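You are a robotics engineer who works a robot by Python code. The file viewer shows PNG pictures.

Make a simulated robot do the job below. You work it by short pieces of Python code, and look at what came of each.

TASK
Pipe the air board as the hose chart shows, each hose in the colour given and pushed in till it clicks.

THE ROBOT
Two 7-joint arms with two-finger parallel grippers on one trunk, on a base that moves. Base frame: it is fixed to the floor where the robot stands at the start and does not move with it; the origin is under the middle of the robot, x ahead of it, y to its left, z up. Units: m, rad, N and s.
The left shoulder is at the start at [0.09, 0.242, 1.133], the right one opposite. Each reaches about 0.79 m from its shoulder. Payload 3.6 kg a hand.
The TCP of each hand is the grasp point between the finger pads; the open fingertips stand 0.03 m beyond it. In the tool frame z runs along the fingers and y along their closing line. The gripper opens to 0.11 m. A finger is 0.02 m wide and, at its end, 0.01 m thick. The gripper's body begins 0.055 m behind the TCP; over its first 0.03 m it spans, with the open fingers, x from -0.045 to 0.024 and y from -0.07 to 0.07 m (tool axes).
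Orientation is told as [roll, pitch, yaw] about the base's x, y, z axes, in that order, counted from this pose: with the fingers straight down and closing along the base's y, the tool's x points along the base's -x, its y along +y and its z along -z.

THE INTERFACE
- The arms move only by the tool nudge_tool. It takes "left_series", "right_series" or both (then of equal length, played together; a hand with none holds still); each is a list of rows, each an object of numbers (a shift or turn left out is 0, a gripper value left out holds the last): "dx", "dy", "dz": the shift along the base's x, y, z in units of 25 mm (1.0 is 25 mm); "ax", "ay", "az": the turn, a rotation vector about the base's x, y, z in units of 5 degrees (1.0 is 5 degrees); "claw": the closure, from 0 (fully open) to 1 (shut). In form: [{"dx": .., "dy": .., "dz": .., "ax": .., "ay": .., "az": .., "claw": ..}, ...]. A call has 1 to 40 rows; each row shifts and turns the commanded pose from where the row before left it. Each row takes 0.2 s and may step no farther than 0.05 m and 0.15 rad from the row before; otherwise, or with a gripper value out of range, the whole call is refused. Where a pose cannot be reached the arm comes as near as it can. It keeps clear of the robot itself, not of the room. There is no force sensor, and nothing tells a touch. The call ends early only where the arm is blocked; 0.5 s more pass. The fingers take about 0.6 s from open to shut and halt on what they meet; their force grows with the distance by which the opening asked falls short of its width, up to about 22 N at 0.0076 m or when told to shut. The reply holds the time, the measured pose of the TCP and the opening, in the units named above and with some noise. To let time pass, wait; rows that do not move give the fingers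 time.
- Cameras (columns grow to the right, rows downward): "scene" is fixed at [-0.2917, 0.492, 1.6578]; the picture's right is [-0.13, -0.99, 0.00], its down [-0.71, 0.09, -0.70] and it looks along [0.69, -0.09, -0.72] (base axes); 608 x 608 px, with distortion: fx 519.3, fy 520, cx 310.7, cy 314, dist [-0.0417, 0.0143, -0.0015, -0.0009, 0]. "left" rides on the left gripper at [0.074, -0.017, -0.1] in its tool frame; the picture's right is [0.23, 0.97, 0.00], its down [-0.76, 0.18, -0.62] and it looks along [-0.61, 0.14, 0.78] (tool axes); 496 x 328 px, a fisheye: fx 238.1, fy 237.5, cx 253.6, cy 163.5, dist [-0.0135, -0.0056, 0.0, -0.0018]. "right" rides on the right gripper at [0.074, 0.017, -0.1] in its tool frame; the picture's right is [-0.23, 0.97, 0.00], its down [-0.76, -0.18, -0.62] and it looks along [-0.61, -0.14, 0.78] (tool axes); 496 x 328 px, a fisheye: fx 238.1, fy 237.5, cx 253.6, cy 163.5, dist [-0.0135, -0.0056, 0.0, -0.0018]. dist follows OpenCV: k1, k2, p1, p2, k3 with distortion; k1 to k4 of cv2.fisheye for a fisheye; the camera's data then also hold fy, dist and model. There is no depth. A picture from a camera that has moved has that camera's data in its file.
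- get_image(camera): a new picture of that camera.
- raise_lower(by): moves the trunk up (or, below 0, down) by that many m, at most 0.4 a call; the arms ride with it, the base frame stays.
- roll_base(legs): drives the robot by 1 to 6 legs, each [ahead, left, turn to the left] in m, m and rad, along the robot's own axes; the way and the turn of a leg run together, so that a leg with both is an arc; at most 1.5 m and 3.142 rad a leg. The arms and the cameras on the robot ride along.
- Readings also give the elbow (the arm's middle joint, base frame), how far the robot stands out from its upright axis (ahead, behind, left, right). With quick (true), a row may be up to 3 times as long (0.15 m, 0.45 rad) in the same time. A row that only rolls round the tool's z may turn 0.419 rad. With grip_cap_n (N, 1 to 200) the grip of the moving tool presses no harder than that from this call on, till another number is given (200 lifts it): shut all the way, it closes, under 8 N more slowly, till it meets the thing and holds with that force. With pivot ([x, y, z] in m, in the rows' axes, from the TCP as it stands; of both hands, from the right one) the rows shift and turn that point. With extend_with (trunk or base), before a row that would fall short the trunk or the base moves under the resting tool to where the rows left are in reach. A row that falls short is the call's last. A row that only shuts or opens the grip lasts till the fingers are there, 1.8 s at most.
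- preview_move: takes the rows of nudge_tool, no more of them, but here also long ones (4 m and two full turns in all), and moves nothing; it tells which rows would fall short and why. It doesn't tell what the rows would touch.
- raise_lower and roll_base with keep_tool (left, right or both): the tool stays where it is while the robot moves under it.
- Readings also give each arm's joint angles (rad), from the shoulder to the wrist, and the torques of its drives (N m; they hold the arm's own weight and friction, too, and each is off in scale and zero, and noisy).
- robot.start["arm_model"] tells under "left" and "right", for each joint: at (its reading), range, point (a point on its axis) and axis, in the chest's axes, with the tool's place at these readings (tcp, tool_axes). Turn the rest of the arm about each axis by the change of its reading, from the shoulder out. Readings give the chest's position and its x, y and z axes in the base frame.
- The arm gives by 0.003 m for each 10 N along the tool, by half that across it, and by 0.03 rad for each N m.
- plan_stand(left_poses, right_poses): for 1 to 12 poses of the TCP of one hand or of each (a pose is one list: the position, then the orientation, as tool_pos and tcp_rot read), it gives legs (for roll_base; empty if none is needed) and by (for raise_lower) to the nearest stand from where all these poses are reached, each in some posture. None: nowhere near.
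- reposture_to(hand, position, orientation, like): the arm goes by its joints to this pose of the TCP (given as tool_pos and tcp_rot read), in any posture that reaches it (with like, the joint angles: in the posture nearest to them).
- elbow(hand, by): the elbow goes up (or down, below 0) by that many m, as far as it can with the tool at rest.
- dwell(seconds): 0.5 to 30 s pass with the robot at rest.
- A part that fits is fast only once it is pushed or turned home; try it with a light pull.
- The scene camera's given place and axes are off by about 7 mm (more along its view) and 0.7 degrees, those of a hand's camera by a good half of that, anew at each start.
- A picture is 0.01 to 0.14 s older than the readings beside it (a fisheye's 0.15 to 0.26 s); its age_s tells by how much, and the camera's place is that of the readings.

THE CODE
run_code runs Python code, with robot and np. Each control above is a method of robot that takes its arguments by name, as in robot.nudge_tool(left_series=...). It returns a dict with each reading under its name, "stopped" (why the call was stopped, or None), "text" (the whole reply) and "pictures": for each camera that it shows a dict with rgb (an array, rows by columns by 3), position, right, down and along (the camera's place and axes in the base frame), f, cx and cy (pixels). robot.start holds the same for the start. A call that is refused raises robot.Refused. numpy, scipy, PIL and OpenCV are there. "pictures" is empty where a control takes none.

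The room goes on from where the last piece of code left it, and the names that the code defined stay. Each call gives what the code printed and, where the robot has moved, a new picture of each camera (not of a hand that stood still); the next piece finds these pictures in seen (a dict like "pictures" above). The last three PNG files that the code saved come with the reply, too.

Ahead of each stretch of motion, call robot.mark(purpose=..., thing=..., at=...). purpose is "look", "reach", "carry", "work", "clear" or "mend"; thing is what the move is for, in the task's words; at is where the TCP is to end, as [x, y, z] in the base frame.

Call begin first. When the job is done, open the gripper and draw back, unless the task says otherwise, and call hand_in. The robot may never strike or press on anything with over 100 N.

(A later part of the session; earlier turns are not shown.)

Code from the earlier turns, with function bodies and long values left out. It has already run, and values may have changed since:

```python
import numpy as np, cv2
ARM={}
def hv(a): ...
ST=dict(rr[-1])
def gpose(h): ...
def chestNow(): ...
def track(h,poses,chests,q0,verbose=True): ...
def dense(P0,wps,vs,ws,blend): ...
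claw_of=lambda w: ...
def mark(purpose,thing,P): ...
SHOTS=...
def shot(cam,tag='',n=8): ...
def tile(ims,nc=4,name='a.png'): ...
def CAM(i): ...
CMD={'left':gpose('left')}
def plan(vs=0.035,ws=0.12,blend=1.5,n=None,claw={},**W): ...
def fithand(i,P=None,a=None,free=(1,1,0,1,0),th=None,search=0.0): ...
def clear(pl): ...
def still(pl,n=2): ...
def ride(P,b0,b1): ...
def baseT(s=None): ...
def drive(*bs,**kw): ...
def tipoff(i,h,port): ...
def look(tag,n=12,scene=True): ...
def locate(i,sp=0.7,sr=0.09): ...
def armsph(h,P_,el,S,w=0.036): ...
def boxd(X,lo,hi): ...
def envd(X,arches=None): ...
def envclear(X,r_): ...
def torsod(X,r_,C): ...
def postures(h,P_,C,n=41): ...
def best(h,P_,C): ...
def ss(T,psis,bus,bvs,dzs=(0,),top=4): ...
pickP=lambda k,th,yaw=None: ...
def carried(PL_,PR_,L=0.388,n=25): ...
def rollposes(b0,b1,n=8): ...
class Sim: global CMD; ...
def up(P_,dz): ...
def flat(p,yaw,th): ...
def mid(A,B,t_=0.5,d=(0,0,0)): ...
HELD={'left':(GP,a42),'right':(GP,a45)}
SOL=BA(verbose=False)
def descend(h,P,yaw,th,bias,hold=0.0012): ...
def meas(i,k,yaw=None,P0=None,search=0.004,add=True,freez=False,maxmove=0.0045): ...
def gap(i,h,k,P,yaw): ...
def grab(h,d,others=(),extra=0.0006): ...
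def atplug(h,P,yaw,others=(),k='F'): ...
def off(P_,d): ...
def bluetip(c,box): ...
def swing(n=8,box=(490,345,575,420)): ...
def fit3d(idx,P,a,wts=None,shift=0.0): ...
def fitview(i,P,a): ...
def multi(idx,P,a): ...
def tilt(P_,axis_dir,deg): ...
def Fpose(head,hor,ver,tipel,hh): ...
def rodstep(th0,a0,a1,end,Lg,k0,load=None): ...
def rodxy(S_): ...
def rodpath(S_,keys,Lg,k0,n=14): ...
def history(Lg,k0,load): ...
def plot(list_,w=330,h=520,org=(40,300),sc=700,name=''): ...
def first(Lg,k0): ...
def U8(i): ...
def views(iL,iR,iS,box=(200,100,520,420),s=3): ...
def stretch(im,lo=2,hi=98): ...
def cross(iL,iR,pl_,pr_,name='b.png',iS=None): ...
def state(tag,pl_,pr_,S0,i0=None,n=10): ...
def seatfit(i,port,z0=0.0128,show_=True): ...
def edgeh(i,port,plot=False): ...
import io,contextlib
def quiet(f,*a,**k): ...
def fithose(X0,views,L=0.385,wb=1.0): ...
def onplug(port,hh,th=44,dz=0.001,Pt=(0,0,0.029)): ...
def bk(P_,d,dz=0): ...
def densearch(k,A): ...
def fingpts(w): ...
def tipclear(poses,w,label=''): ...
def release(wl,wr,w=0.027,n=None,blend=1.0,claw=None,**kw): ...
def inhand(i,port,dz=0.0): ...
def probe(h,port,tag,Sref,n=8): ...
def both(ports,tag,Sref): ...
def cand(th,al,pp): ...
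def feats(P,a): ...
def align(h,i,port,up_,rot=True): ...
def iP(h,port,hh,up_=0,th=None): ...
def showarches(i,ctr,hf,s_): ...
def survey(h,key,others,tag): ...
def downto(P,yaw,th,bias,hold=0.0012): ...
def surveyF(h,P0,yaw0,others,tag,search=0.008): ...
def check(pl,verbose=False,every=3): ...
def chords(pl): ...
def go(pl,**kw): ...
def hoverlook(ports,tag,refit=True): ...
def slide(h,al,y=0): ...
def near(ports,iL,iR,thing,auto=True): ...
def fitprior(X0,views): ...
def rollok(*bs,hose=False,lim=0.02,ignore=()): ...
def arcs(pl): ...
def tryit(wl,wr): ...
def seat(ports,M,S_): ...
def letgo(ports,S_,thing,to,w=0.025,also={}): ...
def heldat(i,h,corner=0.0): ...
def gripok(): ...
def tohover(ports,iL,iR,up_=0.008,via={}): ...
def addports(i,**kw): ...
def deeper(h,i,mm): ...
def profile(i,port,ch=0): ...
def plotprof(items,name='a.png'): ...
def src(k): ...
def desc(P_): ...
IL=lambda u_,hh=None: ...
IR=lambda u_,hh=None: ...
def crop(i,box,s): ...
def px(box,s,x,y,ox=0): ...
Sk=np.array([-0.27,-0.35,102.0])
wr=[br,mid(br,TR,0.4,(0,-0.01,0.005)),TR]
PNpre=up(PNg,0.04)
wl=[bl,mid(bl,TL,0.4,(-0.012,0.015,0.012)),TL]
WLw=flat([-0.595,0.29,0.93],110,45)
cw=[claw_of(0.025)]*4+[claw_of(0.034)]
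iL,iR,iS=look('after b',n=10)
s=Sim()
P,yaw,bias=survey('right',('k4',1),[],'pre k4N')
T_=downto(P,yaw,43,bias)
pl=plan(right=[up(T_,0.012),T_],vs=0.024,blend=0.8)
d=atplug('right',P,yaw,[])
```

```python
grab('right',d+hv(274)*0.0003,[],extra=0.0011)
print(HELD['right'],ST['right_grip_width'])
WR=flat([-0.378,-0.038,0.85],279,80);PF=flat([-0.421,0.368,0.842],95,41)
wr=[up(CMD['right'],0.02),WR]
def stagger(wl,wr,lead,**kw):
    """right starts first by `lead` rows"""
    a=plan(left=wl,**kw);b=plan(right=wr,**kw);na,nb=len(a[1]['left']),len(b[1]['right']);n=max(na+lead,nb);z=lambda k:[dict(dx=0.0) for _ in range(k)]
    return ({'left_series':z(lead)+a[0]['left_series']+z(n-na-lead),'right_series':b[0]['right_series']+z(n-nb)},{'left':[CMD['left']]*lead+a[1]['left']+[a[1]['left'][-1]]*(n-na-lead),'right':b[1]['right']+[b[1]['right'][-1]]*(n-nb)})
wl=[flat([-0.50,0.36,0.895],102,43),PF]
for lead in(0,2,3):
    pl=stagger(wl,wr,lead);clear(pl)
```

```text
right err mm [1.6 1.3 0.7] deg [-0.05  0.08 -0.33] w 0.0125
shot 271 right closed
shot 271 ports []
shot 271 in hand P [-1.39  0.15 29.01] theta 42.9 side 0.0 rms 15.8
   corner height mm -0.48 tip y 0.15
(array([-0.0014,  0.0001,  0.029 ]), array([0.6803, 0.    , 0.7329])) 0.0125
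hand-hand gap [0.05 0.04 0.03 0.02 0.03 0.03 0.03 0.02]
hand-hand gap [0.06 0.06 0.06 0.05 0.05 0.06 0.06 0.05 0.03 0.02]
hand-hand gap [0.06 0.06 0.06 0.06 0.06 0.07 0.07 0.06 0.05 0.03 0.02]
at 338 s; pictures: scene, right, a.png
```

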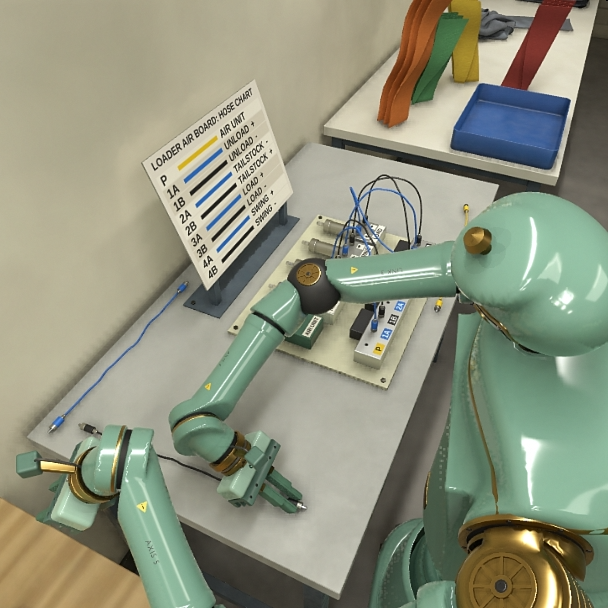

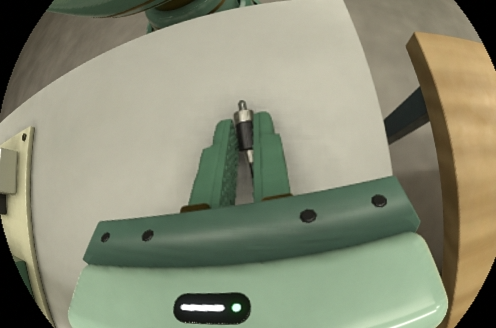

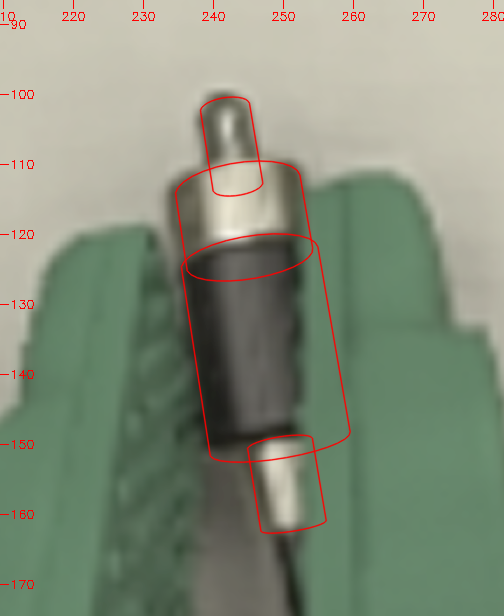

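```python
WR=flat([-0.35,-0.034,0.85],281,80);PF=flat([-0.419,0.368,0.842],98,41)
wr=[up(CMD['right'],0.02),WR];wl=[flat([-0.50,0.36,0.895],103,43),PF]
pl=stagger(wl,wr,2);clear(pl);check(pl)
s=Sim();s.arms(left=wl,right=wr);s.arms(left=[up(PF,-0.035)])
```

```text
hand-hand gap [0.06 0.06 0.06 0.06 0.06 0.08 0.08 0.06 0.05 0.04]
left rows 10 bad [] min margin 0.41 max d 0.548 end q [ 1.2   0.   -1.02  1.05  0.52 -1.3  -1.86] elbow [-0.55 -0.04  0.98]
right rows 10 bad [] min margin 0.34 max d 0.539 end q [ 1.96  0.1  -1.96  1.98 -1.72  1.32 -1.76] elbow [-0.11  0.09  1.18]
    left rows 8 bad [] mg 0.41 d 0.548 |J6| 1.30 q [ 1.2   0.   -1.02  1.05  0.52 -1.3  -1.86] el [-0.55 -0.04  0.98]
    right rows 8 bad [] mg 0.34 d 0.539 |J6| 1.32 q [ 1.96  0.1  -1.96  1.98 -1.72  1.32 -1.76] el [-0.11  0.09  1.18]
arms | rtor 58 @7, L-R 19 @2
    left rows 2 bad [] mg 0.38 d 0.558 |J6| 1.19 q [ 1.15 -0.02 -1.02  0.97  0.44 -1.19 -1.88] el [-0.55 -0.04  0.97]
arms | rtor 58 @0, L-R 45 @1
at 338 s; pictures: scene
```

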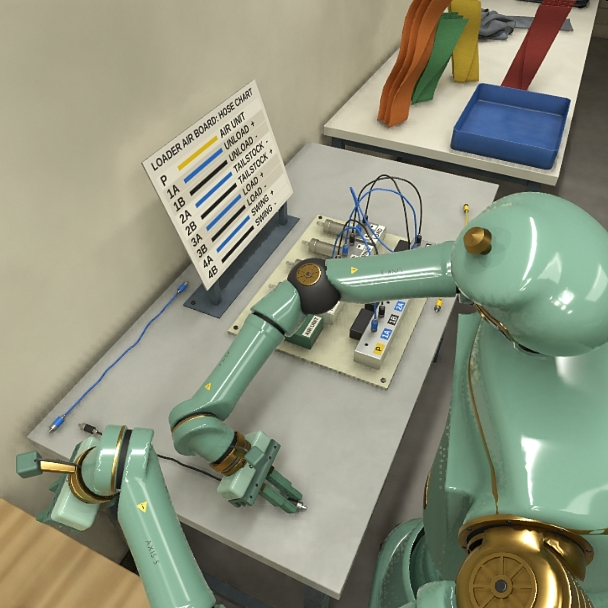

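```python
mark('reach','black hose for 2B to TAILSTOCK +, its far plug',PF)
go(still(pl,2))
P,yaw,bias=surveyF('left',np.array([-0.425,0.365,SOL['zp']]),96,[('bb',0),('bb',1)],'F k4',search=0.02)
print(P,yaw,bias)
shot('right','k4 lifted');P_,a_,im=fithand(len(SHOTS)-1,*HELD['right'],free=(1,1,0,0,0));print((P_-HELD['right'][0])*1e3);tile([im],1,'b.png')
```

```text
left err mm [-1.3  0.1 -0.4] deg [ 0.28 -0.04  0.15] w 0.0337
right err mm [ 1.8 -1.  -1.2] deg [-0.23  0.13 -0.02] w 0.0125
shot 272 left F k4
shot 272 ports []
272 ('bb', 0) [-0.4477  0.4762  0.8067] yaw 179.7 rms 14.8 moved [ 0.7 -0.7  0. ] 
272 ('bb', 1) [-0.0318  0.4745  0.8067] yaw 1.0 rms 7.7 moved [-1.4 -0.7  0. ] 
  located 272 [-0.43 -0.26 -0.63  0.02  0.01  0.01] rms px 0.08
272 F [-0.4239  0.3582  0.8067] yaw 100.5 rms 8.0 moved [ 1.1 -6.8  0. ] 
est-cmd [-2.6 -0.5 -0.1]
[-0.4239  0.3582  0.8067] 100.52051439836008 [-0.0026 -0.0005 -0.0001]
shot 273 right k4 lifted
shot 273 in hand P [-1.53 -0.22 28.86] theta 42.9 side 0.0 rms 11.7
[-0.1395 -0.3656 -0.1503]
at 341 s; pictures: scene, right, left, a.png, b.png
```

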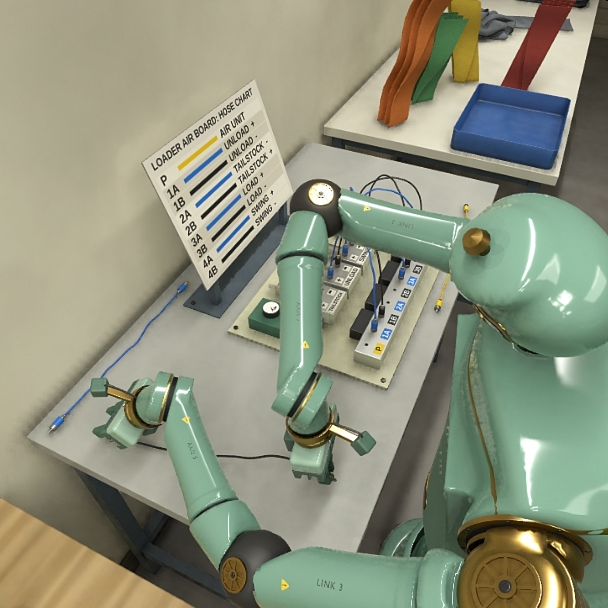

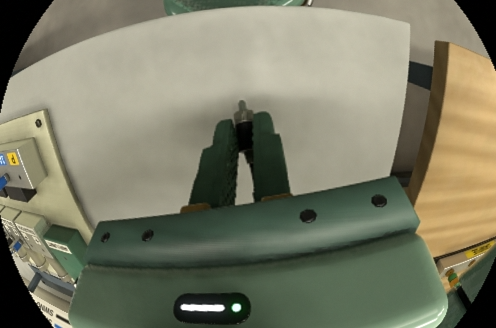

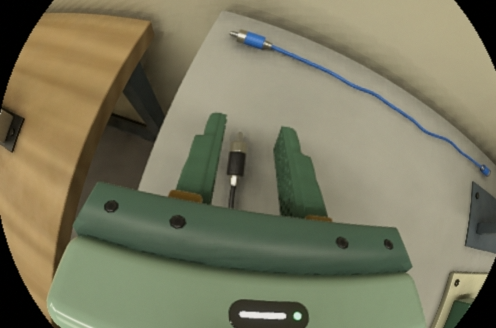

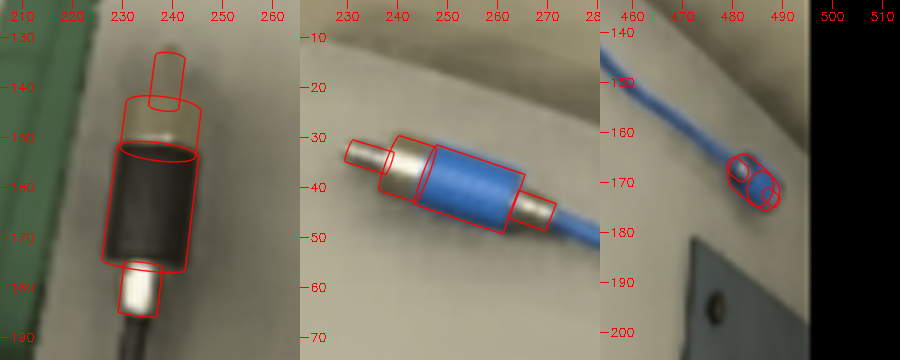

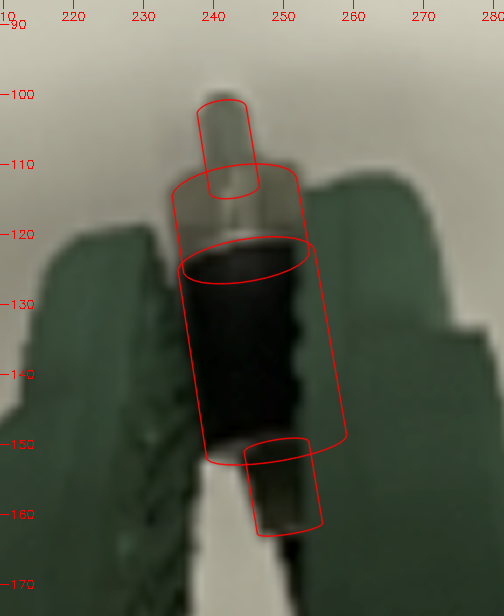

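```python
HELD['right']=(P_*[1,0,1],a_)
T_=downto(P,yaw,41,bias)
pl=plan(left=[up(T_,0.012),T_],vs=0.024,blend=0.8);check(pl);clear(pl);go(still(pl,2))
d=atplug('left',P,yaw,[('bb',0)]);print(d)
```

```text
left rows 3 bad [] min margin 0.40 max d 0.552 end q [ 1.16 -0.   -1.07  1.02  0.45 -1.26 -1.78] elbow [-0.55 -0.04  0.96]
hand-hand gap [0.04 0.03 0.03]
left err mm [-2.2 -1.6  1.3] deg [-0.1  -0.13 -0.18] w 0.0337
shot 274 left at F
shot 274 ports []
274 ('bb', 0) [-0.4497  0.4741  0.8067] yaw 178.3 rms 16.5 moved [-1.3 -2.8  0. ] NOT USED
274 tmp [-0.4252  0.3581  0.8067] yaw 100.1 rms 9.8 moved [-1.2 -0.1  0. ] 
  located 274 [ 1.08  0.27  0.05 -0.01  0.04  0.  ] rms px 0.02
274 F [-0.424   0.3582  0.8067] yaw 100.1 rms 9.8 moved [-0. -0.  0.] 
plug - grasp point mm [-1.1  1.3 -2.3] corner height mm 2.86 yaw diff -0.1 est-cmd [-1.5 -1.8  1. ]
[-0.0011  0.0013 -0.0023]
at 342 s; pictures: scene, left, a.png
```

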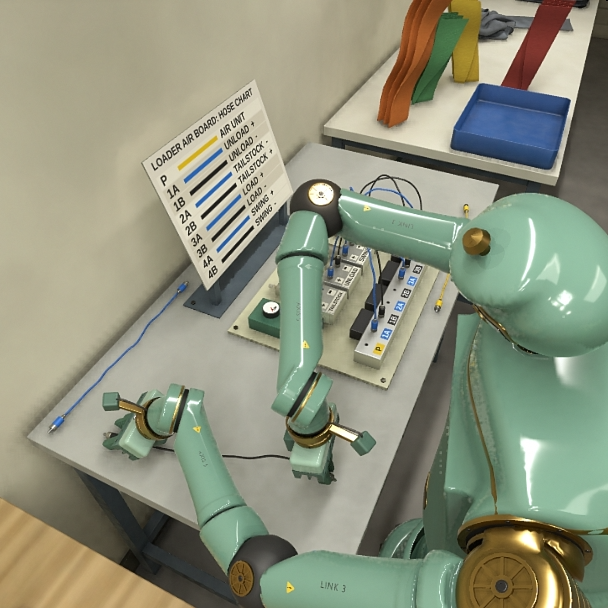

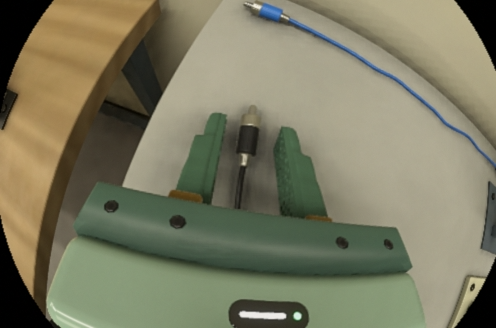

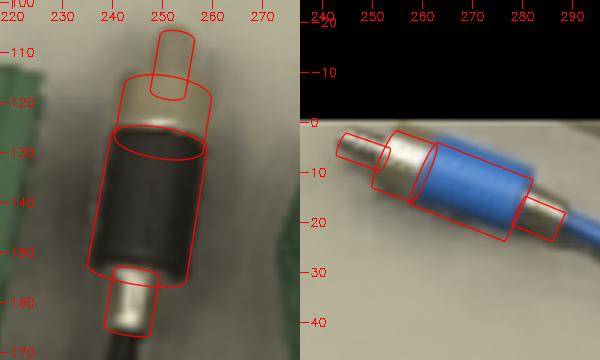

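```python
grab('left',d+hv(100)*0.0003,[],extra=0.0010)
print(HELD, ST['left_grip_width'], ST['right_grip_width'])
```

```text
left err mm [-2.1 -2.   1.9] deg [-0.05 -0.12 -0.12] w 0.0125
shot 275 left closed
shot 275 ports []
shot 275 in hand P [-3.39 -0.07 28.93] theta 41.1 side 0.0 rms 9.8
   corner height mm 0.81 tip y -0.07
{'left': (array([-0.0034, -0.0001,  0.0289]), array([0.6575, 0.    , 0.7535])), 'right': (array([-0.0015, -0.    ,  0.0289]), array([0.6803, 0.    , 0.7329]))} 0.0125 0.0125
at 343 s; pictures: scene, left, a.png
```

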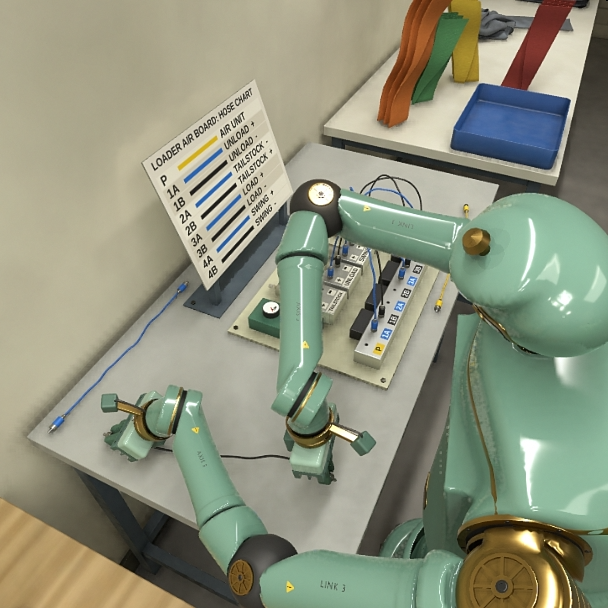

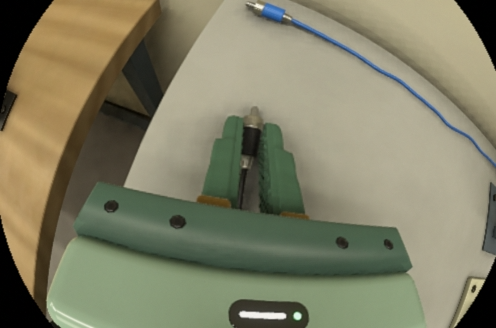

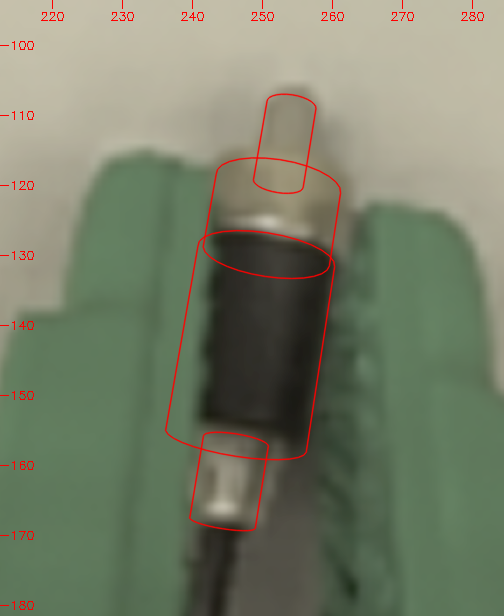

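```python
ports={'left':'TAIL+','right':'2B'};HF,HN=135,287
res=ss([('left',IL(-0.008)),('right',IR(-0.008)),('left',IL(0.09)),('right',off(IR(0.09),[0,-0.05,0]))],[40,45,50,55],[-0.26,-0.23,-0.20,-0.17],[-0.37,-0.39,-0.41],top=6)
S2=baseT();print(S2)
```

```text
1.10 (-0.2, -0.41, 45.0, 0.0) mg 0.49 d 0.50 el [-0.34  0.12  1.03] arm 0.066 gauge hand 0.024 cyl tor 0.33 | mg 0.49 d 0.42 el [ 0.31 -0.36  1.14] arm 0.080 arch3A hand 0.009 arch3A tor 0.21 | mg 0.46 d 0.49 el [-0.3   0.1   0.99] arm 0.123 chart hand 0.079 arch1A tor 0.32 | mg 0.44 d 0.36 el [ 0.32 -0.42  1.22] arm 0.165 arch3B hand 0.087 arch3A tor 0.17
  1.05 (-0.2, -0.39, 40.0, 0.0) mg 0.49 d 0.47 el [-0.35  0.15  1.05] arm 0.066 gauge hand 0.024 cyl tor 0.33 | mg 0.45 d 0.42 el [ 0.3  -0.37  1.15] arm 0.080 arch3A hand 0.009 arch3A tor 0.20 | mg 0.44 d 0.45 el [-0.32  0.14  1.01] arm 0.123 chart hand 0.079 arch1A tor 0.32 | mg 0.42 d 0.36 el [ 0.31 -0.42  1.23] arm 0.165 arch3B hand 0.087 arch3A tor 0.16
  0.99 (-0.17, -0.41, 45.0, 0.0) mg 0.50 d 0.49 el [-0.33  0.11  1.02] arm 0.066 gauge hand 0.024 cyl tor 0.33 | mg 0.45 d 0.41 el [ 0.33 -0.36  1.12] arm 0.080 arch3A hand 0.009 arch3A tor 0.19 | mg 0.40 d 0.47 el [-0.3   0.11  1.  ] arm 0.123 chart hand 0.079 arch1A tor 0.32 | mg 0.40 d 0.35 el [ 0.34 -0.4   1.23] arm 0.165 arch3B hand 0.087 arch3A tor 0.14
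  0.98 (-0.17, -0.39, 40.0, 0.0) mg 0.48 d 0.45 el [-0.35  0.14  1.04] arm 0.066 gauge hand 0.024 cyl tor 0.33 | mg 0.48 d 0.41 el [ 0.32 -0.35  1.15] arm 0.080 arch3A hand 0.009 arch3A tor 0.18 | mg 0.39 d 0.44 el [-0.33  0.14  1.02] arm 0.123 chart hand 0.079 arch1A tor 0.32 | mg 0.41 d 0.35 el [ 0.33 -0.4   1.24] arm 0.165 arch3B hand 0.087 arch3A tor 0.13
  0.97 (-0.2, -0.41, 40.0, 0.0) mg 0.49 d 0.48 el [-0.34  0.12  1.03] arm 0.066 gauge hand 0.024 cyl tor 0.33 | mg 0.39 d 0.44 el [ 0.28 -0.36  1.17] arm 0.080 arch3A hand 0.009 arch3A tor 0.20 | mg 0.43 d 0.47 el [-0.31  0.12  1.01] arm 0.123 chart hand 0.079 arch1A tor 0.33 | mg 0.39 d 0.38 el [ 0.28 -0.42  1.26] arm 0.165 arch3B hand 0.087 arch3A tor 0.17
  0.97 (-0.23, -0.41, 50.0, 0.0) mg 0.49 d 0.53 el [-0.33  0.11  1.03] arm 0.066 gauge hand 0.024 cyl tor 0.32 | mg 0.41 d 0.41 el [ 0.3  -0.37  1.14] arm 0.080 arch3A hand 0.009 arch3A tor 0.23 | mg 0.50 d 0.52 el [-0.32  0.11  1.04] arm 0.123 chart hand 0.079 arch1A tor 0.31 | mg 0.39 d 0.35 el [ 0.3  -0.42  1.23] arm 0.165 arch3B hand 0.087 arch3A tor 0.19
[ -0.2758  -0.3558 100.6997]
at 343 s; pictures: none, as the robot has not moved
```

```python
for h in CMD:
    p,R=gpose(h);CMD[h]=(p.copy(),R.copy())
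S3=np.array([-0.21,-0.405,46.0])
for (ul,dl,ur,dr) in((0.09,(0,0,0),0.09,(-0.01,-0.05,0)),(0.10,(0,0,0),0.10,(-0.01,-0.06,0)),(0.09,(-0.01,0.0,0),0.11,(-0.02,-0.06,0))):
    CL3=off(IL(ul),dl);CR3=off(IR(ur),dr);CL_=ride(CL3,S3,S2);CR_=ride(CR3,S3,S2);print(desc(CL_),desc(CR_))
    l1=off(CMD['left'],[0,-0.002,0.02]);r1=off(CMD['right'],[0,0,0.006])
    l2=(np.array([-0.515,0.265,0.89]),mid(CMD['left'],CL_,0.62)[1]);r2=(np.array([-0.355,0.015,0.90]),mid(CMD['right'],CR_,0.65)[1])
    wl=[l1,l2,CL_];wr=[r1,r2,CR_];s=Sim();s.hose=True;s.arms(left=wl,right=wr);s.roll(S3);s.arms(left=[IL(0.06),IL(0.008)],right=[IR(0.075),IR(0.008)])
arcs(plan(left=wl,right=wr))
```

```text
(array([-0.6  ,  0.154,  0.956]), 'head 10 el -49', 'y', array([-0.17,  0.99,  0.  ])) (array([-0.378,  0.122,  0.957]), 'head 162 el -47', 'y', array([-0.31, -0.95,  0.  ]))
    left rows 20 bad [] mg 0.32 d 0.547 |J6| 1.30 q [ 1.05  0.59 -0.3   1.46  2.41 -2.4  -0.12] el [-0.73 -0.12  0.98]
    right rows 20 bad [] mg 0.19 d 0.374 |J6| 0.71 q [ 2.07  0.57 -1.96  2.13 -2.16  0.71 -2.58] el [0.04 0.07 1.2 ]
arms | lhand 50 woodstuff@13, larm 53 woodstuff@15, rtor 45 @6, L-R 57 @0, hose 13 table@0, slack 175 @0
roll | larm 48 woodstuff@0, rhand -5 arch1A@4, rarm 36 arch1A@4, hose 2 arch1A@5, slack 175 @0
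    left rows 5 bad [] mg 0.45 d 0.495 |J6| 2.37 q [ 0.88  0.48 -0.17  1.41  2.19 -2.38 -0.32] el [-0.28  0.07  0.93]
    right rows 5 bad [] mg 0.34 d 0.405 |J6| 0.63 q [ 1.83  0.44 -1.96  1.87 -2.27  0.63 -2.62] el [ 0.31 -0.37  1.14]
arms | lhand 39 cyl@4, rhand 10 arch3A@4, hose 12 arch1B@4, slack 183 @0
(array([-0.6  ,  0.154,  0.966]), 'head 10 el -49', 'y', array([-0.17,  0.99,  0.  ])) (array([-0.37 ,  0.116,  0.967]), 'head 162 el -47', 'y', array([-0.31, -0.95,  0.  ]))
    left rows 20 bad [] mg 0.31 d 0.547 |J6| 1.30 q [ 1.09  0.62 -0.34  1.46  2.42 -2.37 -0.13] el [-0.74 -0.12  0.99]
    right rows 20 bad [] mg 0.18 d 0.374 |J6| 0.72 q [ 2.11  0.6  -1.96  2.17 -2.13  0.72 -2.58] el [0.05 0.07 1.21]
arms | lhand 50 woodstuff@13, larm 53 woodstuff@15, rtor 45 @6, L-R 57 @0, hose 13 table@0, slack 170 @19
roll | larm 48 woodstuff@0, rhand 0 arch1B@5, rarm 48 arch1A@3, hose 1 arch1A@5, slack 170 @0
    left rows 5 bad [] mg 0.47 d 0.495 |J6| 2.32 q [ 0.89  0.51 -0.21  1.41  2.19 -2.32 -0.35] el [-0.28  0.07  0.94]
    right rows 5 bad [] mg 0.34 d 0.405 |J6| 0.63 q [ 1.83  0.44 -1.96  1.87 -2.27  0.63 -2.62] el [ 0.31 -0.37  1.14]
arms | lhand 39 cyl@4, rhand 10 arch3A@4, hose 12 arch1B@4, slack 179 @0
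(array([-0.606,  0.146,  0.956]), 'head 10 el -49', 'y', array([-0.17,  0.99,  0.  ])) (array([-0.376,  0.108,  0.977]), 'head 162 el -47', 'y', array([-0.31, -0.95,  0.  ]))
    left rows 20 bad [] mg 0.31 d 0.547 |J6| 1.30 q [ 1.05  0.65 -0.34  1.49  2.42 -2.33 -0.17] el [-0.75 -0.13  0.98]
    right rows 20 bad [] mg 0.18 d 0.374 |J6| 0.72 q [ 2.15  0.58 -1.96  2.18 -2.13  0.72 -2.54] el [0.04 0.07 1.22]
arms | lhand 50 woodstuff@13, larm 55 woodstuff@15, rtor 45 @6, L-R 57 @0, hose 13 table@0, slack 169 @19
roll | larm 52 woodstuff@0, rhand 11 arch1A@5, hose 8 arch1A@5, slack 169 @0
    left rows 5 bad [] mg 0.48 d 0.495 |J6| 2.27 q [ 0.9   0.54 -0.26  1.41  2.19 -2.27 -0.38] el [-0.29  0.08  0.94]
    right rows 5 bad [] mg 0.34 d 0.405 |J6| 0.63 q [ 1.83  0.44 -1.96  1.87 -2.27  0.63 -2.62] el [ 0.31 -0.37  1.14]
arms | lhand 39 cyl@4, rhand 10 arch3A@4, hose 12 arch1B@4, slack 178 @0
7/45:365(-6) 4/46:358(-15) 3/48:348(-24) 7/51:338(-31) 12/53:329(-35) 17/56:321(-39) 22/58:313(-42) 27/61:305(-43) 32/63:299(-43) 38/66:292(-42) 43/68:287(-40) 49/71:281(-38) 54/73:271(-39) 59/76:257(-44) 64/80:244(-47) 69/84:235(-45) 74/88:230(-39) 79/91:229(-29) 83/94:232(-17) 85/95:235(-10)
at 343 s; pictures: none, as the robot has not moved
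```

```python
def trial(S3,ul,dl,ur,dr,l2p=(-0.515,0.265,0.90),r2p=(-0.365,0.03,0.94)):
    global CL_,CR_,wl,wr
    CL3=off(IL(ul),dl);CR3=off(IR(ur),dr);CL_=ride(CL3,S3,S2);CR_=ride(CR3,S3,S2);print(desc(CL_)[:2],desc(CR_)[:2])
    l1=off(CMD['left'],[0,-0.002,0.02]);r1=off(CMD['right'],[0,0,0.006])
    l2=(np.array(l2p),mid(CMD['left'],CL_,0.62)[1]);r2=(np.array(r2p),mid(CMD['right'],CR_,0.65)[1])
    wl=[l1,l2,CL_];wr=[r1,r2,CR_];s=Sim();s.hose=True;s.arms(left=wl,right=wr);s.roll(S3);s.arms(left=[IL(0.06),IL(0.008)],right=[IR(0.085),IR(0.008)])
trial(np.array([-0.21,-0.405,46.0]),0.13,(0,0,0),0.19,(0,-0.02,0))
trial(np.array([-0.21,-0.405,42.0]),0.12,(0,0,0),0.16,(-0.01,-0.05,0))
trial(np.array([-0.22,-0.42,40.0]),0.12,(0,0,0),0.14,(-0.03,-0.07,0))
```

```text
(array([-0.6  ,  0.154,  0.996]), 'head 10 el -49') (array([-0.397,  0.147,  1.057]), 'head 162 el -47')
    left rows 20 bad [] mg 0.33 d 0.547 |J6| 1.30 q [ 1.16  0.64 -0.38  1.46  2.5  -2.38 -0.07] el [-0.75 -0.12  1.01]
    right rows 20 bad [] mg 0.09 d 0.384 |J6| 0.70 q [ 2.34  0.5  -1.96  1.96 -1.6   0.7  -2.91] el [0.02 0.05 1.28]
arms | lhand 50 woodstuff@13, larm 53 woodstuff@15, rtor 49 @5, L-R 57 @0, hose 13 table@0, slack 175 @0
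roll | larm 48 woodstuff@0, rhand 42 arch1A@5, slack 184 @0
    left rows 7 bad [] mg 0.39 d 0.495 |J6| 2.36 q [ 0.88  0.48 -0.17  1.41  2.19 -2.38 -0.32] el [-0.28  0.07  0.93]
    right rows 7 bad [] mg 0.13 d 0.405 |J6| 0.47 q [ 1.97  0.38 -2.13  1.87 -2.28  0.48 -2.4 ] el [ 0.3  -0.36  1.17]
arms | lhand 39 cyl@6, rhand 10 arch3A@6, hose 12 arch1B@6, slack 186 @0
(array([-0.635,  0.13 ,  0.986]), 'head 14 el -49') (array([-0.411,  0.113,  1.027]), 'head 166 el -47')
    left rows 20 bad [] mg 0.33 d 0.547 |J6| 1.30 q [ 1.07  0.77 -0.34  1.53  2.5  -2.3  -0.12] el [-0.77 -0.15  1.  ]
    right rows 20 bad [] mg 0.25 d 0.374 |J6| 0.55 q [ 2.36  0.43 -2.05  2.04 -1.67  0.55 -2.75] el [0.01 0.05 1.28]
arms | lhand 54 woodstuff@13, rtor 50 @4, L-R 57 @0, hose 13 table@0, slack 174 @19
roll | rhand 22 arch1A@5, hose 40 arch1A@5, slack 174 @0
    left rows 7 bad [] mg 0.39 d 0.482 |J6| 2.28 q [ 0.8   0.59 -0.13  1.48  2.23 -2.32 -0.32] el [-0.29  0.08  0.93]
    right rows 7 bad [] mg 0.27 d 0.422 |J6| 0.37 q [ 2.    0.25 -2.18  1.78 -2.17  0.39 -2.41] el [ 0.29 -0.36  1.19]
arms | lhand 39 cyl@6, rhand 10 arch3A@6, hose 12 arch1B@6, slack 177 @0
(array([-0.66 ,  0.133,  0.986]), 'head 16 el -49') (array([-0.428,  0.097,  1.007]), 'head 168 el -47')
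    left rows 21 bad [] mg 0.33 d 0.547 |J6| 1.30 q [ 1.07  0.78 -0.3   1.47  2.5  -2.35 -0.12] el [-0.77 -0.16  1.01]
    right rows 21 bad [] mg 0.25 d 0.375 |J6| 0.63 q [ 2.24  0.41 -1.96  2.04 -1.85  0.63 -2.68] el [-0.01  0.07  1.26]
arms | lhand 55 woodstuff@13, rtor 50 @5, L-R 57 @0, hose 12 table@0, slack 168 @20
roll | lhand 56 woodstuff@0, larm 45 woodstuff@1, rhand 18 arch1A@5, hose 40 arch1A@5, slack 168 @0
    left rows 7 bad [] mg 0.38 d 0.493 |J6| 2.33 q [ 0.81  0.59 -0.09  1.42  2.22 -2.36 -0.34] el [-0.28  0.07  0.94]
    right rows 7 bad [] mg 0.17 d 0.449 |J6| 0.24 q [ 2.03  0.15 -2.22  1.66 -1.91  0.29 -2.58] el [ 0.26 -0.37  1.19]
arms | lhand 39 cyl@6, rhand 10 arch3A@6, hose 12 arch1B@6, slack 173 @0
at 343 s; pictures: none, as the robot has not moved
```

```python
def trial(S3,ul,dl,ur,dr,hn,l2p=(-0.515,0.265,0.90),r2p=(-0.365,0.03,0.94),hf=None):
    global CL_,CR_,wl,wr
    CL3=off(IL(ul,hf),dl);CR3=off(IR(ur,hn),dr);CL_=ride(CL3,S3,S2);CR_=ride(CR3,S3,S2);print('---',S3,desc(CL_)[:2],desc(CR_)[:2])
    l1=off(CMD['left'],[0,-0.002,0.02]);r1=off(CMD['right'],[0,0,0.006])
    l2=(np.array(l2p),mid(CMD['left'],CL_,0.62)[1]);r2=(np.array(r2p),mid(CMD['right'],CR_,0.65)[1])
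    wl=[l1,l2,CL_];wr=[r1,r2,CR_];s=Sim();s.hose=True;s.arms(left=wl,right=wr);s.roll(S3);s.arms(left=[IL(0.06),IL(0.008)],right=[off(IR(0.085),[0,-0.012,0]),IR(0.008)])
trial(np.array([-0.21,-0.405,46.0]),0.13,(0,0,0),0.175,(0,-0.03,0),312)
trial(np.array([-0.21,-0.375,40.0]),0.13,(0,0,0),0.17,(0,-0.03,0),305)
trial(np.array([-0.20,-0.36,37.0]),0.13,(0.01,0,0),0.17,(0,-0.03,0),303)
```

```text
--- [-0.21  -0.405 46.   ] (array([-0.6  ,  0.154,  0.996]), 'head 10 el -49') (array([-0.389,  0.141,  1.042]), 'head 187 el -47')
    left rows 20 bad [] mg 0.33 d 0.547 |J6| 1.30 q [ 1.16  0.64 -0.38  1.46  2.5  -2.38 -0.07] el [-0.75 -0.12  1.01]
    right rows 20 bad [] mg 0.01 d 0.424 |J6| 0.33 q [ 2.43  0.43 -2.22  1.78 -0.58  0.66  2.1 ] el [0.01 0.04 1.3 ]
arms | lhand 50 woodstuff@13, larm 53 woodstuff@15, rtor 53 @3, L-R 57 @0, hose 13 table@0, slack 175 @0
roll | larm 48 woodstuff@0, rhand 27 arch1A@5, hose 46 arch1A@5, slack 181 @0
    left rows 8 bad [] mg 0.39 d 0.495 |J6| 2.36 q [ 0.88  0.44 -0.13  1.41  2.19 -2.45 -0.28] el [-0.27  0.06  0.93]
    right rows 8 bad [] mg 0.02 d 0.418 |J6| 0.06 q [ 1.02  0.36 -0.98  1.87 -2.69  1.44  2.82] el [ 0.26 -0.4   0.94]
arms | lhand 39 cyl@7, rhand 10 arch3A@7, hose 12 arch1B@7, slack 182 @0
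--- [-0.21  -0.375 40.   ] (array([-0.625,  0.103,  0.996]), 'head 16 el -49') (array([-0.414,  0.112,  1.037]), 'head 186 el -47')
    left rows 21 bad [] mg 0.29 d 0.547 |J6| 1.30 q [ 0.98  0.81 -0.26  1.7   2.52 -2.29 -0.  ] el [-0.78 -0.18  0.99]
    right rows 21 bad [] mg 0.01 d 0.408 |J6| 0.31 q [ 2.52  0.31 -2.3   1.85 -0.34  0.5   2.07] el [-0.02  0.03  1.32]
arms | rtor 53 @3, L-R 57 @0, hose 12 table@0, slack 175 @0
roll | rhand 22 arch1A@5, hose 45 arch1A@5, slack 181 @0
    left rows 7 bad [] mg 0.37 d 0.449 |J6| 2.26 q [ 0.68  0.59 -0.04  1.66  2.24 -2.34 -0.22] el [-0.29  0.1   0.91]
    right rows 7 bad [] mg 0.01 d 0.404 |J6| 0.07 q [ 2.27  0.02 -2.52  1.87  2.76  0.2  -0.69] el [ 0.23 -0.31  1.26]
arms | lhand 39 cyl@6, rhand 10 arch3A@6, hose 12 arch1B@6, slack 183 @0
--- [-0.2  -0.36 37.  ] (array([-0.635,  0.077,  0.996]), 'head 19 el -49') (array([-0.429,  0.088,  1.037]), 'head 187 el -47')
    left rows 21 bad [] mg 0.32 d 0.547 |J6| 1.30 q [ 0.86  0.85 -0.13  1.81  2.54 -2.3   0.07] el [-0.78 -0.2   0.98]
    right rows 21 bad [] mg 0.01 d 0.399 |J6| 0.32 q [ 2.56  0.25 -2.3   1.89 -0.25  0.44  2.06] el [-0.04  0.02  1.33]
arms | rtor 53 @3, L-R 57 @0, hose 13 table@0, slack 175 @0
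roll | rhand 22 arch1A@5, hose 48 arch1A@5, slack 184 @0
    left rows 7 bad [] mg 0.35 d 0.423 |J6| 2.27 q [ 0.54  0.67  0.04  1.78  2.26 -2.28 -0.21] el [-0.3   0.11  0.91]
    right rows 7 bad [] mg 0.01 d 0.400 |J6| 0.05 q [ 1.04  0.28 -1.07  1.88 -2.68  1.45  2.79] el [ 0.25 -0.4   0.94]
arms | lhand 39 cyl@6, rhand 10 arch3A@6, hose 12 arch1B@6, slack 186 @0
at 343 s; pictures: none, as the robot has not moved
```

```python
import re,itertools
def cap(f,*a,**k):
    b=io.StringIO()
    with contextlib.redirect_stdout(b): f(*a,**k)
    return b.getvalue()
def rscan(S3,ur,dr,hn,r2p=(-0.365,0.03,0.93)):
    CR3=off(IR(ur,hn),dr);CR_=ride(CR3,S3,S2);r1=off(CMD['right'],[0,0,0.006]);r2=(np.array(r2p),mid(CMD['right'],CR_,0.65)[1])
    C2=chestNow();C3=ride(C2,S2,S3);ps=plan(right=[r1,r2,CR_])[1]['right'];o=track('right',ps,[C2]*len(ps),ST['right_joint angles'],False)
    if any(x is None for x in o): return None
    f,L=dense(CR3,[off(IR(0.085),[0,-0.012,0]),IR(-0.008)],0.025,0.12,1.5)[:2];ps2=[f(t) for t in np.linspace(0.1,1,10)];o2=track('right',ps2,[C3]*10,o[-1][0],False)
    if any(x is None for x in o2): return None
    cl=9
    for b_ in rollposes(S2,S3,12):
        P_=ride(CR_,S2,b_);X,r_=armsph('right',P_,ride((o[-1][1],np.eye(3)),S2,b_)[0],ride((C2[0]+C2[1]@ARM['right']['S'],np.eye(3)),S2,b_)[0],0.02);hc,ac=envclear(X,r_);cl=min(cl,hc[0],ac[0])
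    return min(x[2] for x in o),min(x[2] for x in o2),min(abs(x[0][5]) for x in o+o2),cl
R_=[]
for S3 in([-0.21,-0.405,46],[-0.21,-0.375,42],[-0.25,-0.385,42],[-0.20,-0.36,37],[-0.25,-0.36,38],[-0.17,-0.385,45]):
    for ur,dr in((0.175,(0,-0.03,0)),(0.15,(-0.02,-0.06,0)),(0.11,(-0.05,-0.09,0))):
        for hn in(262,275,287):
            r=rscan(np.array(S3,float),ur,dr,hn)
            if r: R_.append((min(r[0],r[1],r[2]*0.7,r[3]*12),S3,ur,dr,hn,np.round(r,3)))
R_.sort(key=lambda x:-x[0])
for r in R_[:14]: print(r)
```

```text
(np.float64(0.24934021063310707), [-0.21, -0.405, 46], 0.175, (0, -0.03, 0), 262, array([0.249, 0.39 , 0.439, 0.034]))
(np.float64(0.24818418279039234), [-0.2, -0.36, 37], 0.15, (-0.02, -0.06, 0), 287, array([0.248, 0.341, 0.611, 0.027]))
(np.float64(0.2410414224807691), [-0.17, -0.385, 45], 0.175, (0, -0.03, 0), 262, array([0.241, 0.295, 0.503, 0.038]))
(np.float64(0.24089532269183023), [-0.17, -0.385, 45], 0.175, (0, -0.03, 0), 287, array([0.241, 0.354, 0.727, 0.034]))
(np.float64(0.2408711520857003), [-0.2, -0.36, 37], 0.175, (0, -0.03, 0), 275, array([0.241, 0.429, 0.519, 0.033]))
(np.float64(0.24012824114751785), [-0.21, -0.405, 46], 0.175, (0, -0.03, 0), 275, array([0.24 , 0.348, 0.619, 0.032]))
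(np.float64(0.24001101359164378), [-0.21, -0.375, 42], 0.175, (0, -0.03, 0), 262, array([0.24 , 0.368, 0.422, 0.035]))
(np.float64(0.23903938097123634), [-0.2, -0.36, 37], 0.175, (0, -0.03, 0), 262, array([0.239, 0.389, 0.422, 0.035]))
(np.float64(0.23707519487295015), [-0.21, -0.375, 42], 0.15, (-0.02, -0.06, 0), 287, array([0.237, 0.334, 0.62 , 0.028]))
(np.float64(0.2367004753534876), [-0.21, -0.405, 46], 0.15, (-0.02, -0.06, 0), 287, array([0.237, 0.338, 0.619, 0.027]))
(np.float64(0.2364628635545638), [-0.21, -0.375, 42], 0.175, (0, -0.03, 0), 275, array([0.236, 0.344, 0.62 , 0.033]))
(np.float64(0.2356526428432999), [-0.17, -0.385, 45], 0.175, (0, -0.03, 0), 275, array([0.236, 0.317, 0.588, 0.036]))
(np.float64(0.2290078291356017), [-0.21, -0.405, 46], 0.15, (-0.02, -0.06, 0), 262, array([0.229, 0.294, 0.439, 0.033]))
(np.float64(0.22587473882978282), [-0.2, -0.36, 37], 0.15, (-0.02, -0.06, 0), 275, array([0.226, 0.309, 0.369, 0.03 ]))
at 343 s; pictures: none, as the robot has not moved
```

```python
S3=np.array([-0.195,-0.39,45.0])
trial(S3,0.125,(0.005,0,0),0.172,(0,-0.03,0),282,l2p=(-0.515,0.265,0.905),r2p=(-0.385,0.035,0.94))
pl=tryit(wl,wr);clear(pl)
```

```text
--- [-0.195 -0.39  45.   ] (array([-0.602,  0.131,  0.991]), 'head 11 el -49') (array([-0.394,  0.118,  1.039]), 'head 158 el -47')
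    left rows 20 bad [] mg 0.33 d 0.547 |J6| 1.30 q [ 1.1   0.73 -0.38  1.57  2.5  -2.29 -0.08] el [-0.76 -0.14  1.  ]
    right rows 20 bad [] mg 0.30 d 0.375 |J6| 0.72 q [ 2.34  0.5  -1.96  2.1  -1.89  0.72 -2.55] el [0.02 0.05 1.28]
arms | lhand 54 woodstuff@13, rtor 52 @4, L-R 57 @0, hose 13 table@0, slack 177 @0
roll | rhand 28 arch1A@5, hose 45 arch1A@5, slack 182 @0
    left rows 7 bad [] mg 0.39 d 0.472 |J6| 2.27 q [ 0.8   0.56 -0.17  1.54  2.23 -2.32 -0.29] el [-0.29  0.08  0.93]
    right rows 7 bad [] mg 0.41 d 0.390 |J6| 0.59 q [ 1.9   0.4  -2.05  1.93 -2.37  0.59 -2.42] el [ 0.32 -0.35  1.16]
arms | lhand 39 cyl@6, rhand 10 arch3A@6, hose 12 arch1B@6, slack 184 @0
    left rows 20 bad [] mg 0.33 d 0.547 |J6| 1.30 q [ 1.1   0.73 -0.38  1.57  2.5  -2.29 -0.08] el [-0.76 -0.14  1.  ]
    right rows 20 bad [] mg 0.30 d 0.375 |J6| 0.72 q [ 2.34  0.5  -1.96  2.1  -1.89  0.72 -2.55] el [0.02 0.05 1.28]
arms | lhand 54 woodstuff@13, rtor 52 @4, L-R 57 @0, hose 13 table@0, slack 177 @0
7/46:365(-7) 5/47:356(-17) 4/49:344(-27) 7/52:333(-36) 11/55:321(-43) 16/58:310(-49) 20/61:300(-54) 25/64:290(-58) 30/67:280(-61) 35/70:271(-63) 39/73:262(-64) 44/76:253(-65) 49/79:240(-69) 53/83:225(-76) 57/87:212(-79) 62/92:204(-76) 67/96:201(-67) 72/99:204(-53) 75/102:210(-38) 77/103:215(-30)
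   every row is in reach
hand-hand gap [0.04 0.04 0.05 0.05 0.06 0.06 0.07 0.08 0.09 0.09 0.1  0.11 0.14 0.17 0.18 0.18 0.18 0.18 0.18 0.19]
at 343 s; pictures: scene
```

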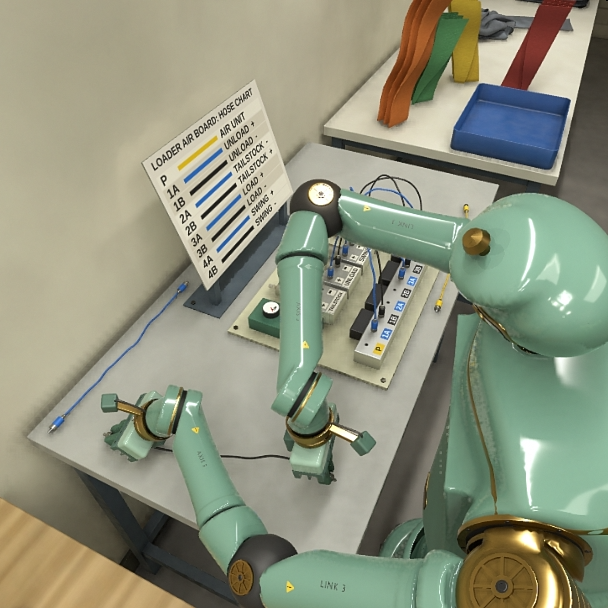

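```python
trial(S3,0.13,(0.0,0.005,0),0.172,(0,-0.03,0),282,l2p=(-0.538,0.275,0.912),r2p=(-0.38,0.018,0.94))
pl=plan(left=wl,right=wr);arcs(pl);check(pl)
```

```text
--- [-0.195 -0.39  45.   ] (array([-0.609,  0.13 ,  0.996]), 'head 11 el -49') (array([-0.394,  0.118,  1.039]), 'head 158 el -47')
    left rows 20 bad [] mg 0.33 d 0.547 |J6| 1.30 q [ 1.11  0.74 -0.38  1.56  2.52 -2.31 -0.08] el [-0.77 -0.14  1.01]
    right rows 20 bad [] mg 0.25 d 0.375 |J6| 0.72 q [ 2.34  0.5  -1.96  2.1  -1.89  0.72 -2.55] el [0.02 0.05 1.28]
arms | lhand 35 woodstuff@12, larm 51 woodstuff@14, rtor 44 @6, L-R 57 @0, hose 13 table@0, slack 174 @0
roll | rhand 28 arch1A@5, hose 45 arch1A@5, slack 179 @0
    left rows 7 bad [] mg 0.36 d 0.472 |J6| 2.29 q [ 0.8   0.56 -0.17  1.54  2.23 -2.32 -0.29] el [-0.29  0.08  0.93]
    right rows 7 bad [] mg 0.41 d 0.390 |J6| 0.59 q [ 1.9   0.4  -2.05  1.93 -2.37  0.59 -2.42] el [ 0.32 -0.35  1.16]
arms | lhand 39 cyl@6, rhand 10 arch3A@6, hose 12 arch1B@6, slack 181 @0
7/46:365(-6) 4/46:358(-14) 3/49:349(-23) 7/52:340(-28) 11/55:332(-33) 16/57:324(-36) 20/60:316(-38) 25/63:310(-38) 30/66:303(-38) 35/69:298(-37) 41/72:292(-34) 46/75:286(-32) 50/78:273(-37) 55/82:253(-47) 59/86:236(-54) 64/90:223(-57) 69/94:215(-53) 73/98:214(-43) 77/100:217(-31) 79/101:221(-24)
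left rows 20 bad [] min margin 0.33 max d 0.547 end q [ 1.11  0.74 -0.38  1.56  2.52 -2.31 -0.08] elbow [-0.77 -0.14  1.01]
right rows 20 bad [] min margin 0.25 max d 0.375 end q [ 2.34  0.5  -1.96  2.1  -1.89  0.72 -2.55] elbow [0.02 0.05 1.28]
at 343 s; pictures: scene
```

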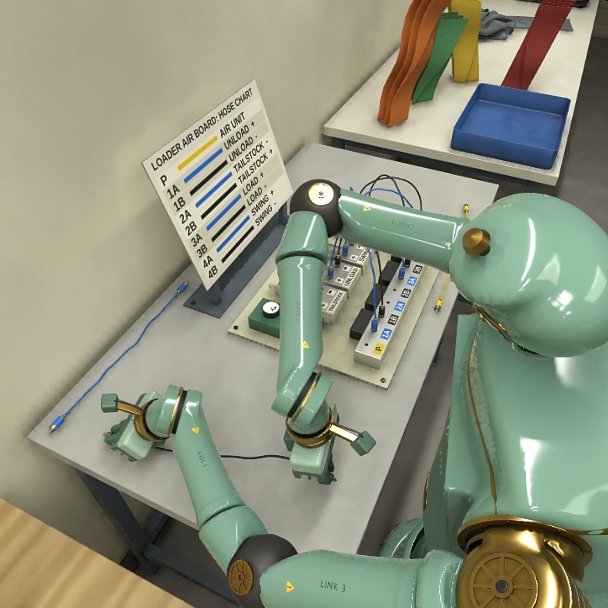

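```python
mark('carry','black hose to 2B and TAILSTOCK +',IL(0.008))
go(pl);gripok();rollok(S3,hose=True);drive(S3);gripok()
iL,iR,iS=look('k4 arrive')
ims=[]
for h,i in(('left',iL),('right',iR)):
    addports(i);locate(i);print(h,np.round(tipoff(i,h,ports[h])*1e3,1));P_,a_,im=fithand(i,*HELD[h],free=(1,0,0,0,0));ims.append(im);print('   slid mm %.2f'%((P_-HELD[h][0])@a_*1e3))
print(baseT());tile(ims,2)
```

```text
left err mm [-0.7  1.9 -0.3] deg [-0.23  0.04 -0.  ] w 0.0125
right err mm [-2.6 -0.5  0.1] deg [ 0.38  0.39 -0.05] w 0.0125
w [0.0125, 0.0125]
roll | rhand 28 arch1A@5, hose 45 arch1A@5, slack 179 @0
[[-0.009199527954347033, -0.09084835063483032, -0.9721430959507452]]
left G [0.0245 0.1633 0.9954] z [ 0.456 -0.469 -0.756] x [-0.532  0.538 -0.654] w 0.0125 q [ 1.12  0.74 -0.39  1.54  2.52 -2.32 -0.08] el [-0.29  0.14  1.01]
right G [ 0.131  -0.0216  1.0393] z [-0.134  0.674 -0.726] x [ 0.147 -0.711 -0.687] w 0.0125 q [ 2.3   0.51 -1.92  2.1  -1.94  0.77 -2.55] el [ 0.31 -0.41  1.27]
base [-0.1886 -0.3875 44.5865] chest [-0.139 -0.335  1.137] t 350.8
w [0.0125, 0.0125]
shot 276 left k4 arrive
shot 277 right k4 arrive
shot 278 scene k4 arrive
shot 276 ports ['P', '2A', '2B', 'TAIL-']
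  located 276 [-0.19 -0.29 -0.96  0.   -0.04  0.01] rms px 0.06
left [  4.6   9.3 131. ]
shot 276 in hand P [-2.95 -0.07 29.43] theta 41.1 side 0.0 rms 17.2
   slid mm 0.66
shot 277 ports ['AIR', 'TAIL+', 'TAIL-']
  located 277 [-0.14  0.55 -0.22 -0.04  0.01  0.01] rms px 0.10
right [  1.  -26.5 172.1]
shot 277 in hand P [-1.2   0.   29.22] theta 42.9 side 0.0 rms 17.8
   slid mm 0.49
[-0.1886 -0.3875 44.5865]
at 351 s; pictures: scene, right, left, a.png
```

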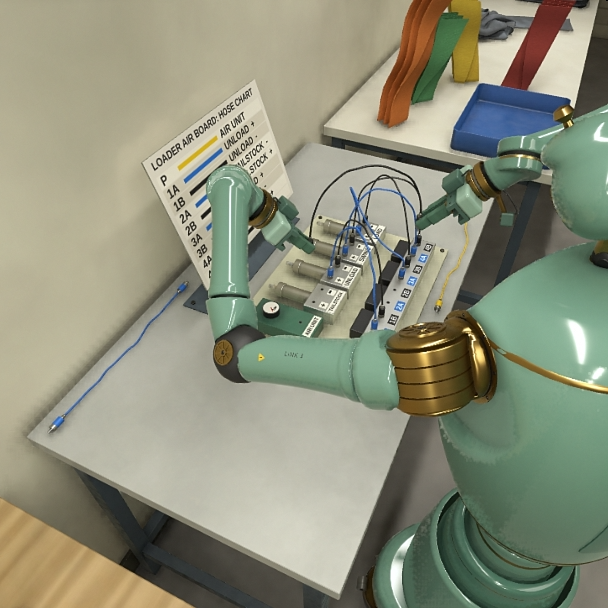

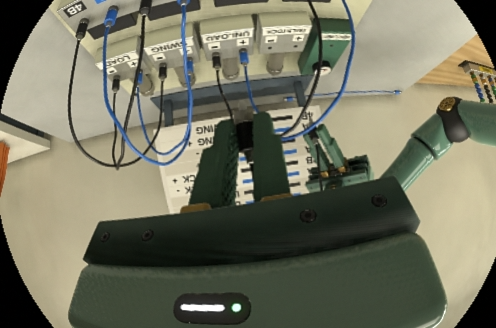

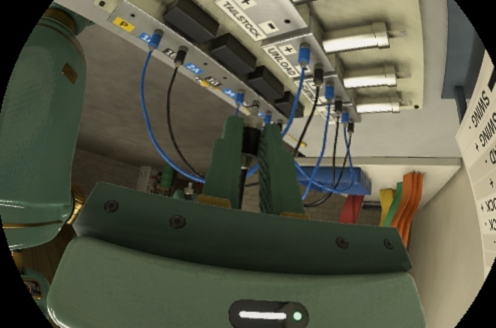

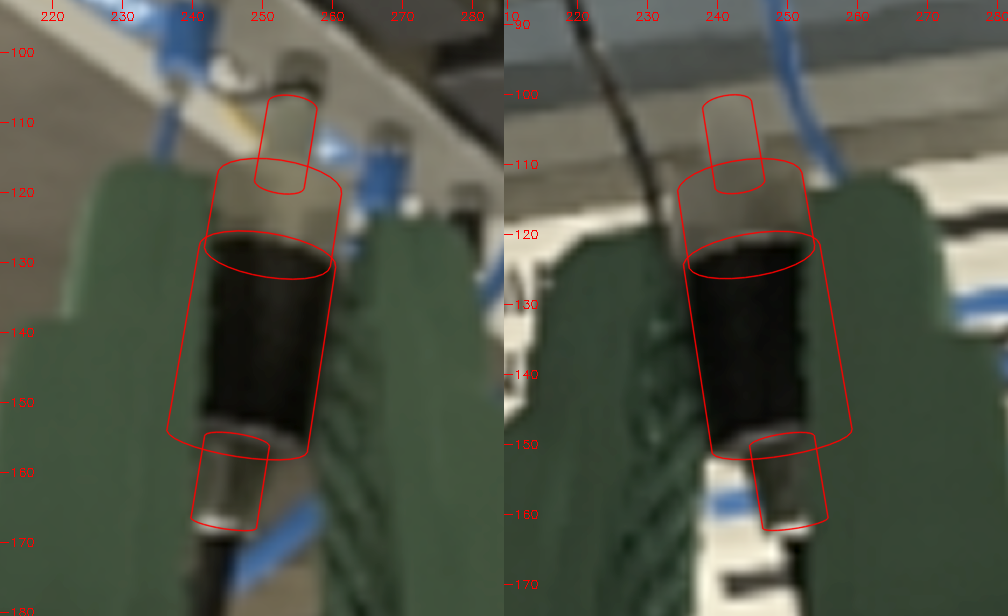

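```python
slide('left',0.6);slide('right',0.4)
pl=tohover(ports,iL,iR,via={'right':[off(quiet(align,'right',iR,'2B',0.085),[0,-0.012,0])],'left':[quiet(align,'left',iL,'TAIL+',0.065)]})
print([desc(pl[1][h][-1]) for h in CMD])
```

```text
left rows 7 bad [] mg 0.37 d 0.468 |J6| 2.28 q [ 0.77  0.57 -0.17  1.56  2.23 -2.3  -0.31] el [-0.29  0.09  0.93]
    right rows 7 bad [] mg 0.37 d 0.383 |J6| 0.74 q [ 1.83  0.41 -1.96  1.96 -2.49  0.75 -2.37] el [ 0.33 -0.36  1.14]
arms | lhand 39 cyl@6, rhand 13 arch3A@6
left rows 9 bad [] min margin 0.36 max d 0.468 end q [ 0.77  0.54 -0.13  1.56  2.23 -2.37 -0.27] elbow [-0.28  0.08  0.92]
right rows 9 bad [] min margin 0.37 max d 0.383 end q [ 1.79  0.43 -1.92  1.96 -2.49  0.79 -2.43] elbow [ 0.33 -0.36  1.13]
left fingers: cyl 20@8
right fingers: 3A 20@6, manif 22@8
[(array([0.019, 0.152, 0.873]), 'head 315 el -49', 'y', array([0.71, 0.7 , 0.  ])), (array([0.132, 0.003, 0.875]), 'head 102 el -48', 'y', array([-0.98, -0.2 ,  0.  ]))]
at 351 s; pictures: scene
```

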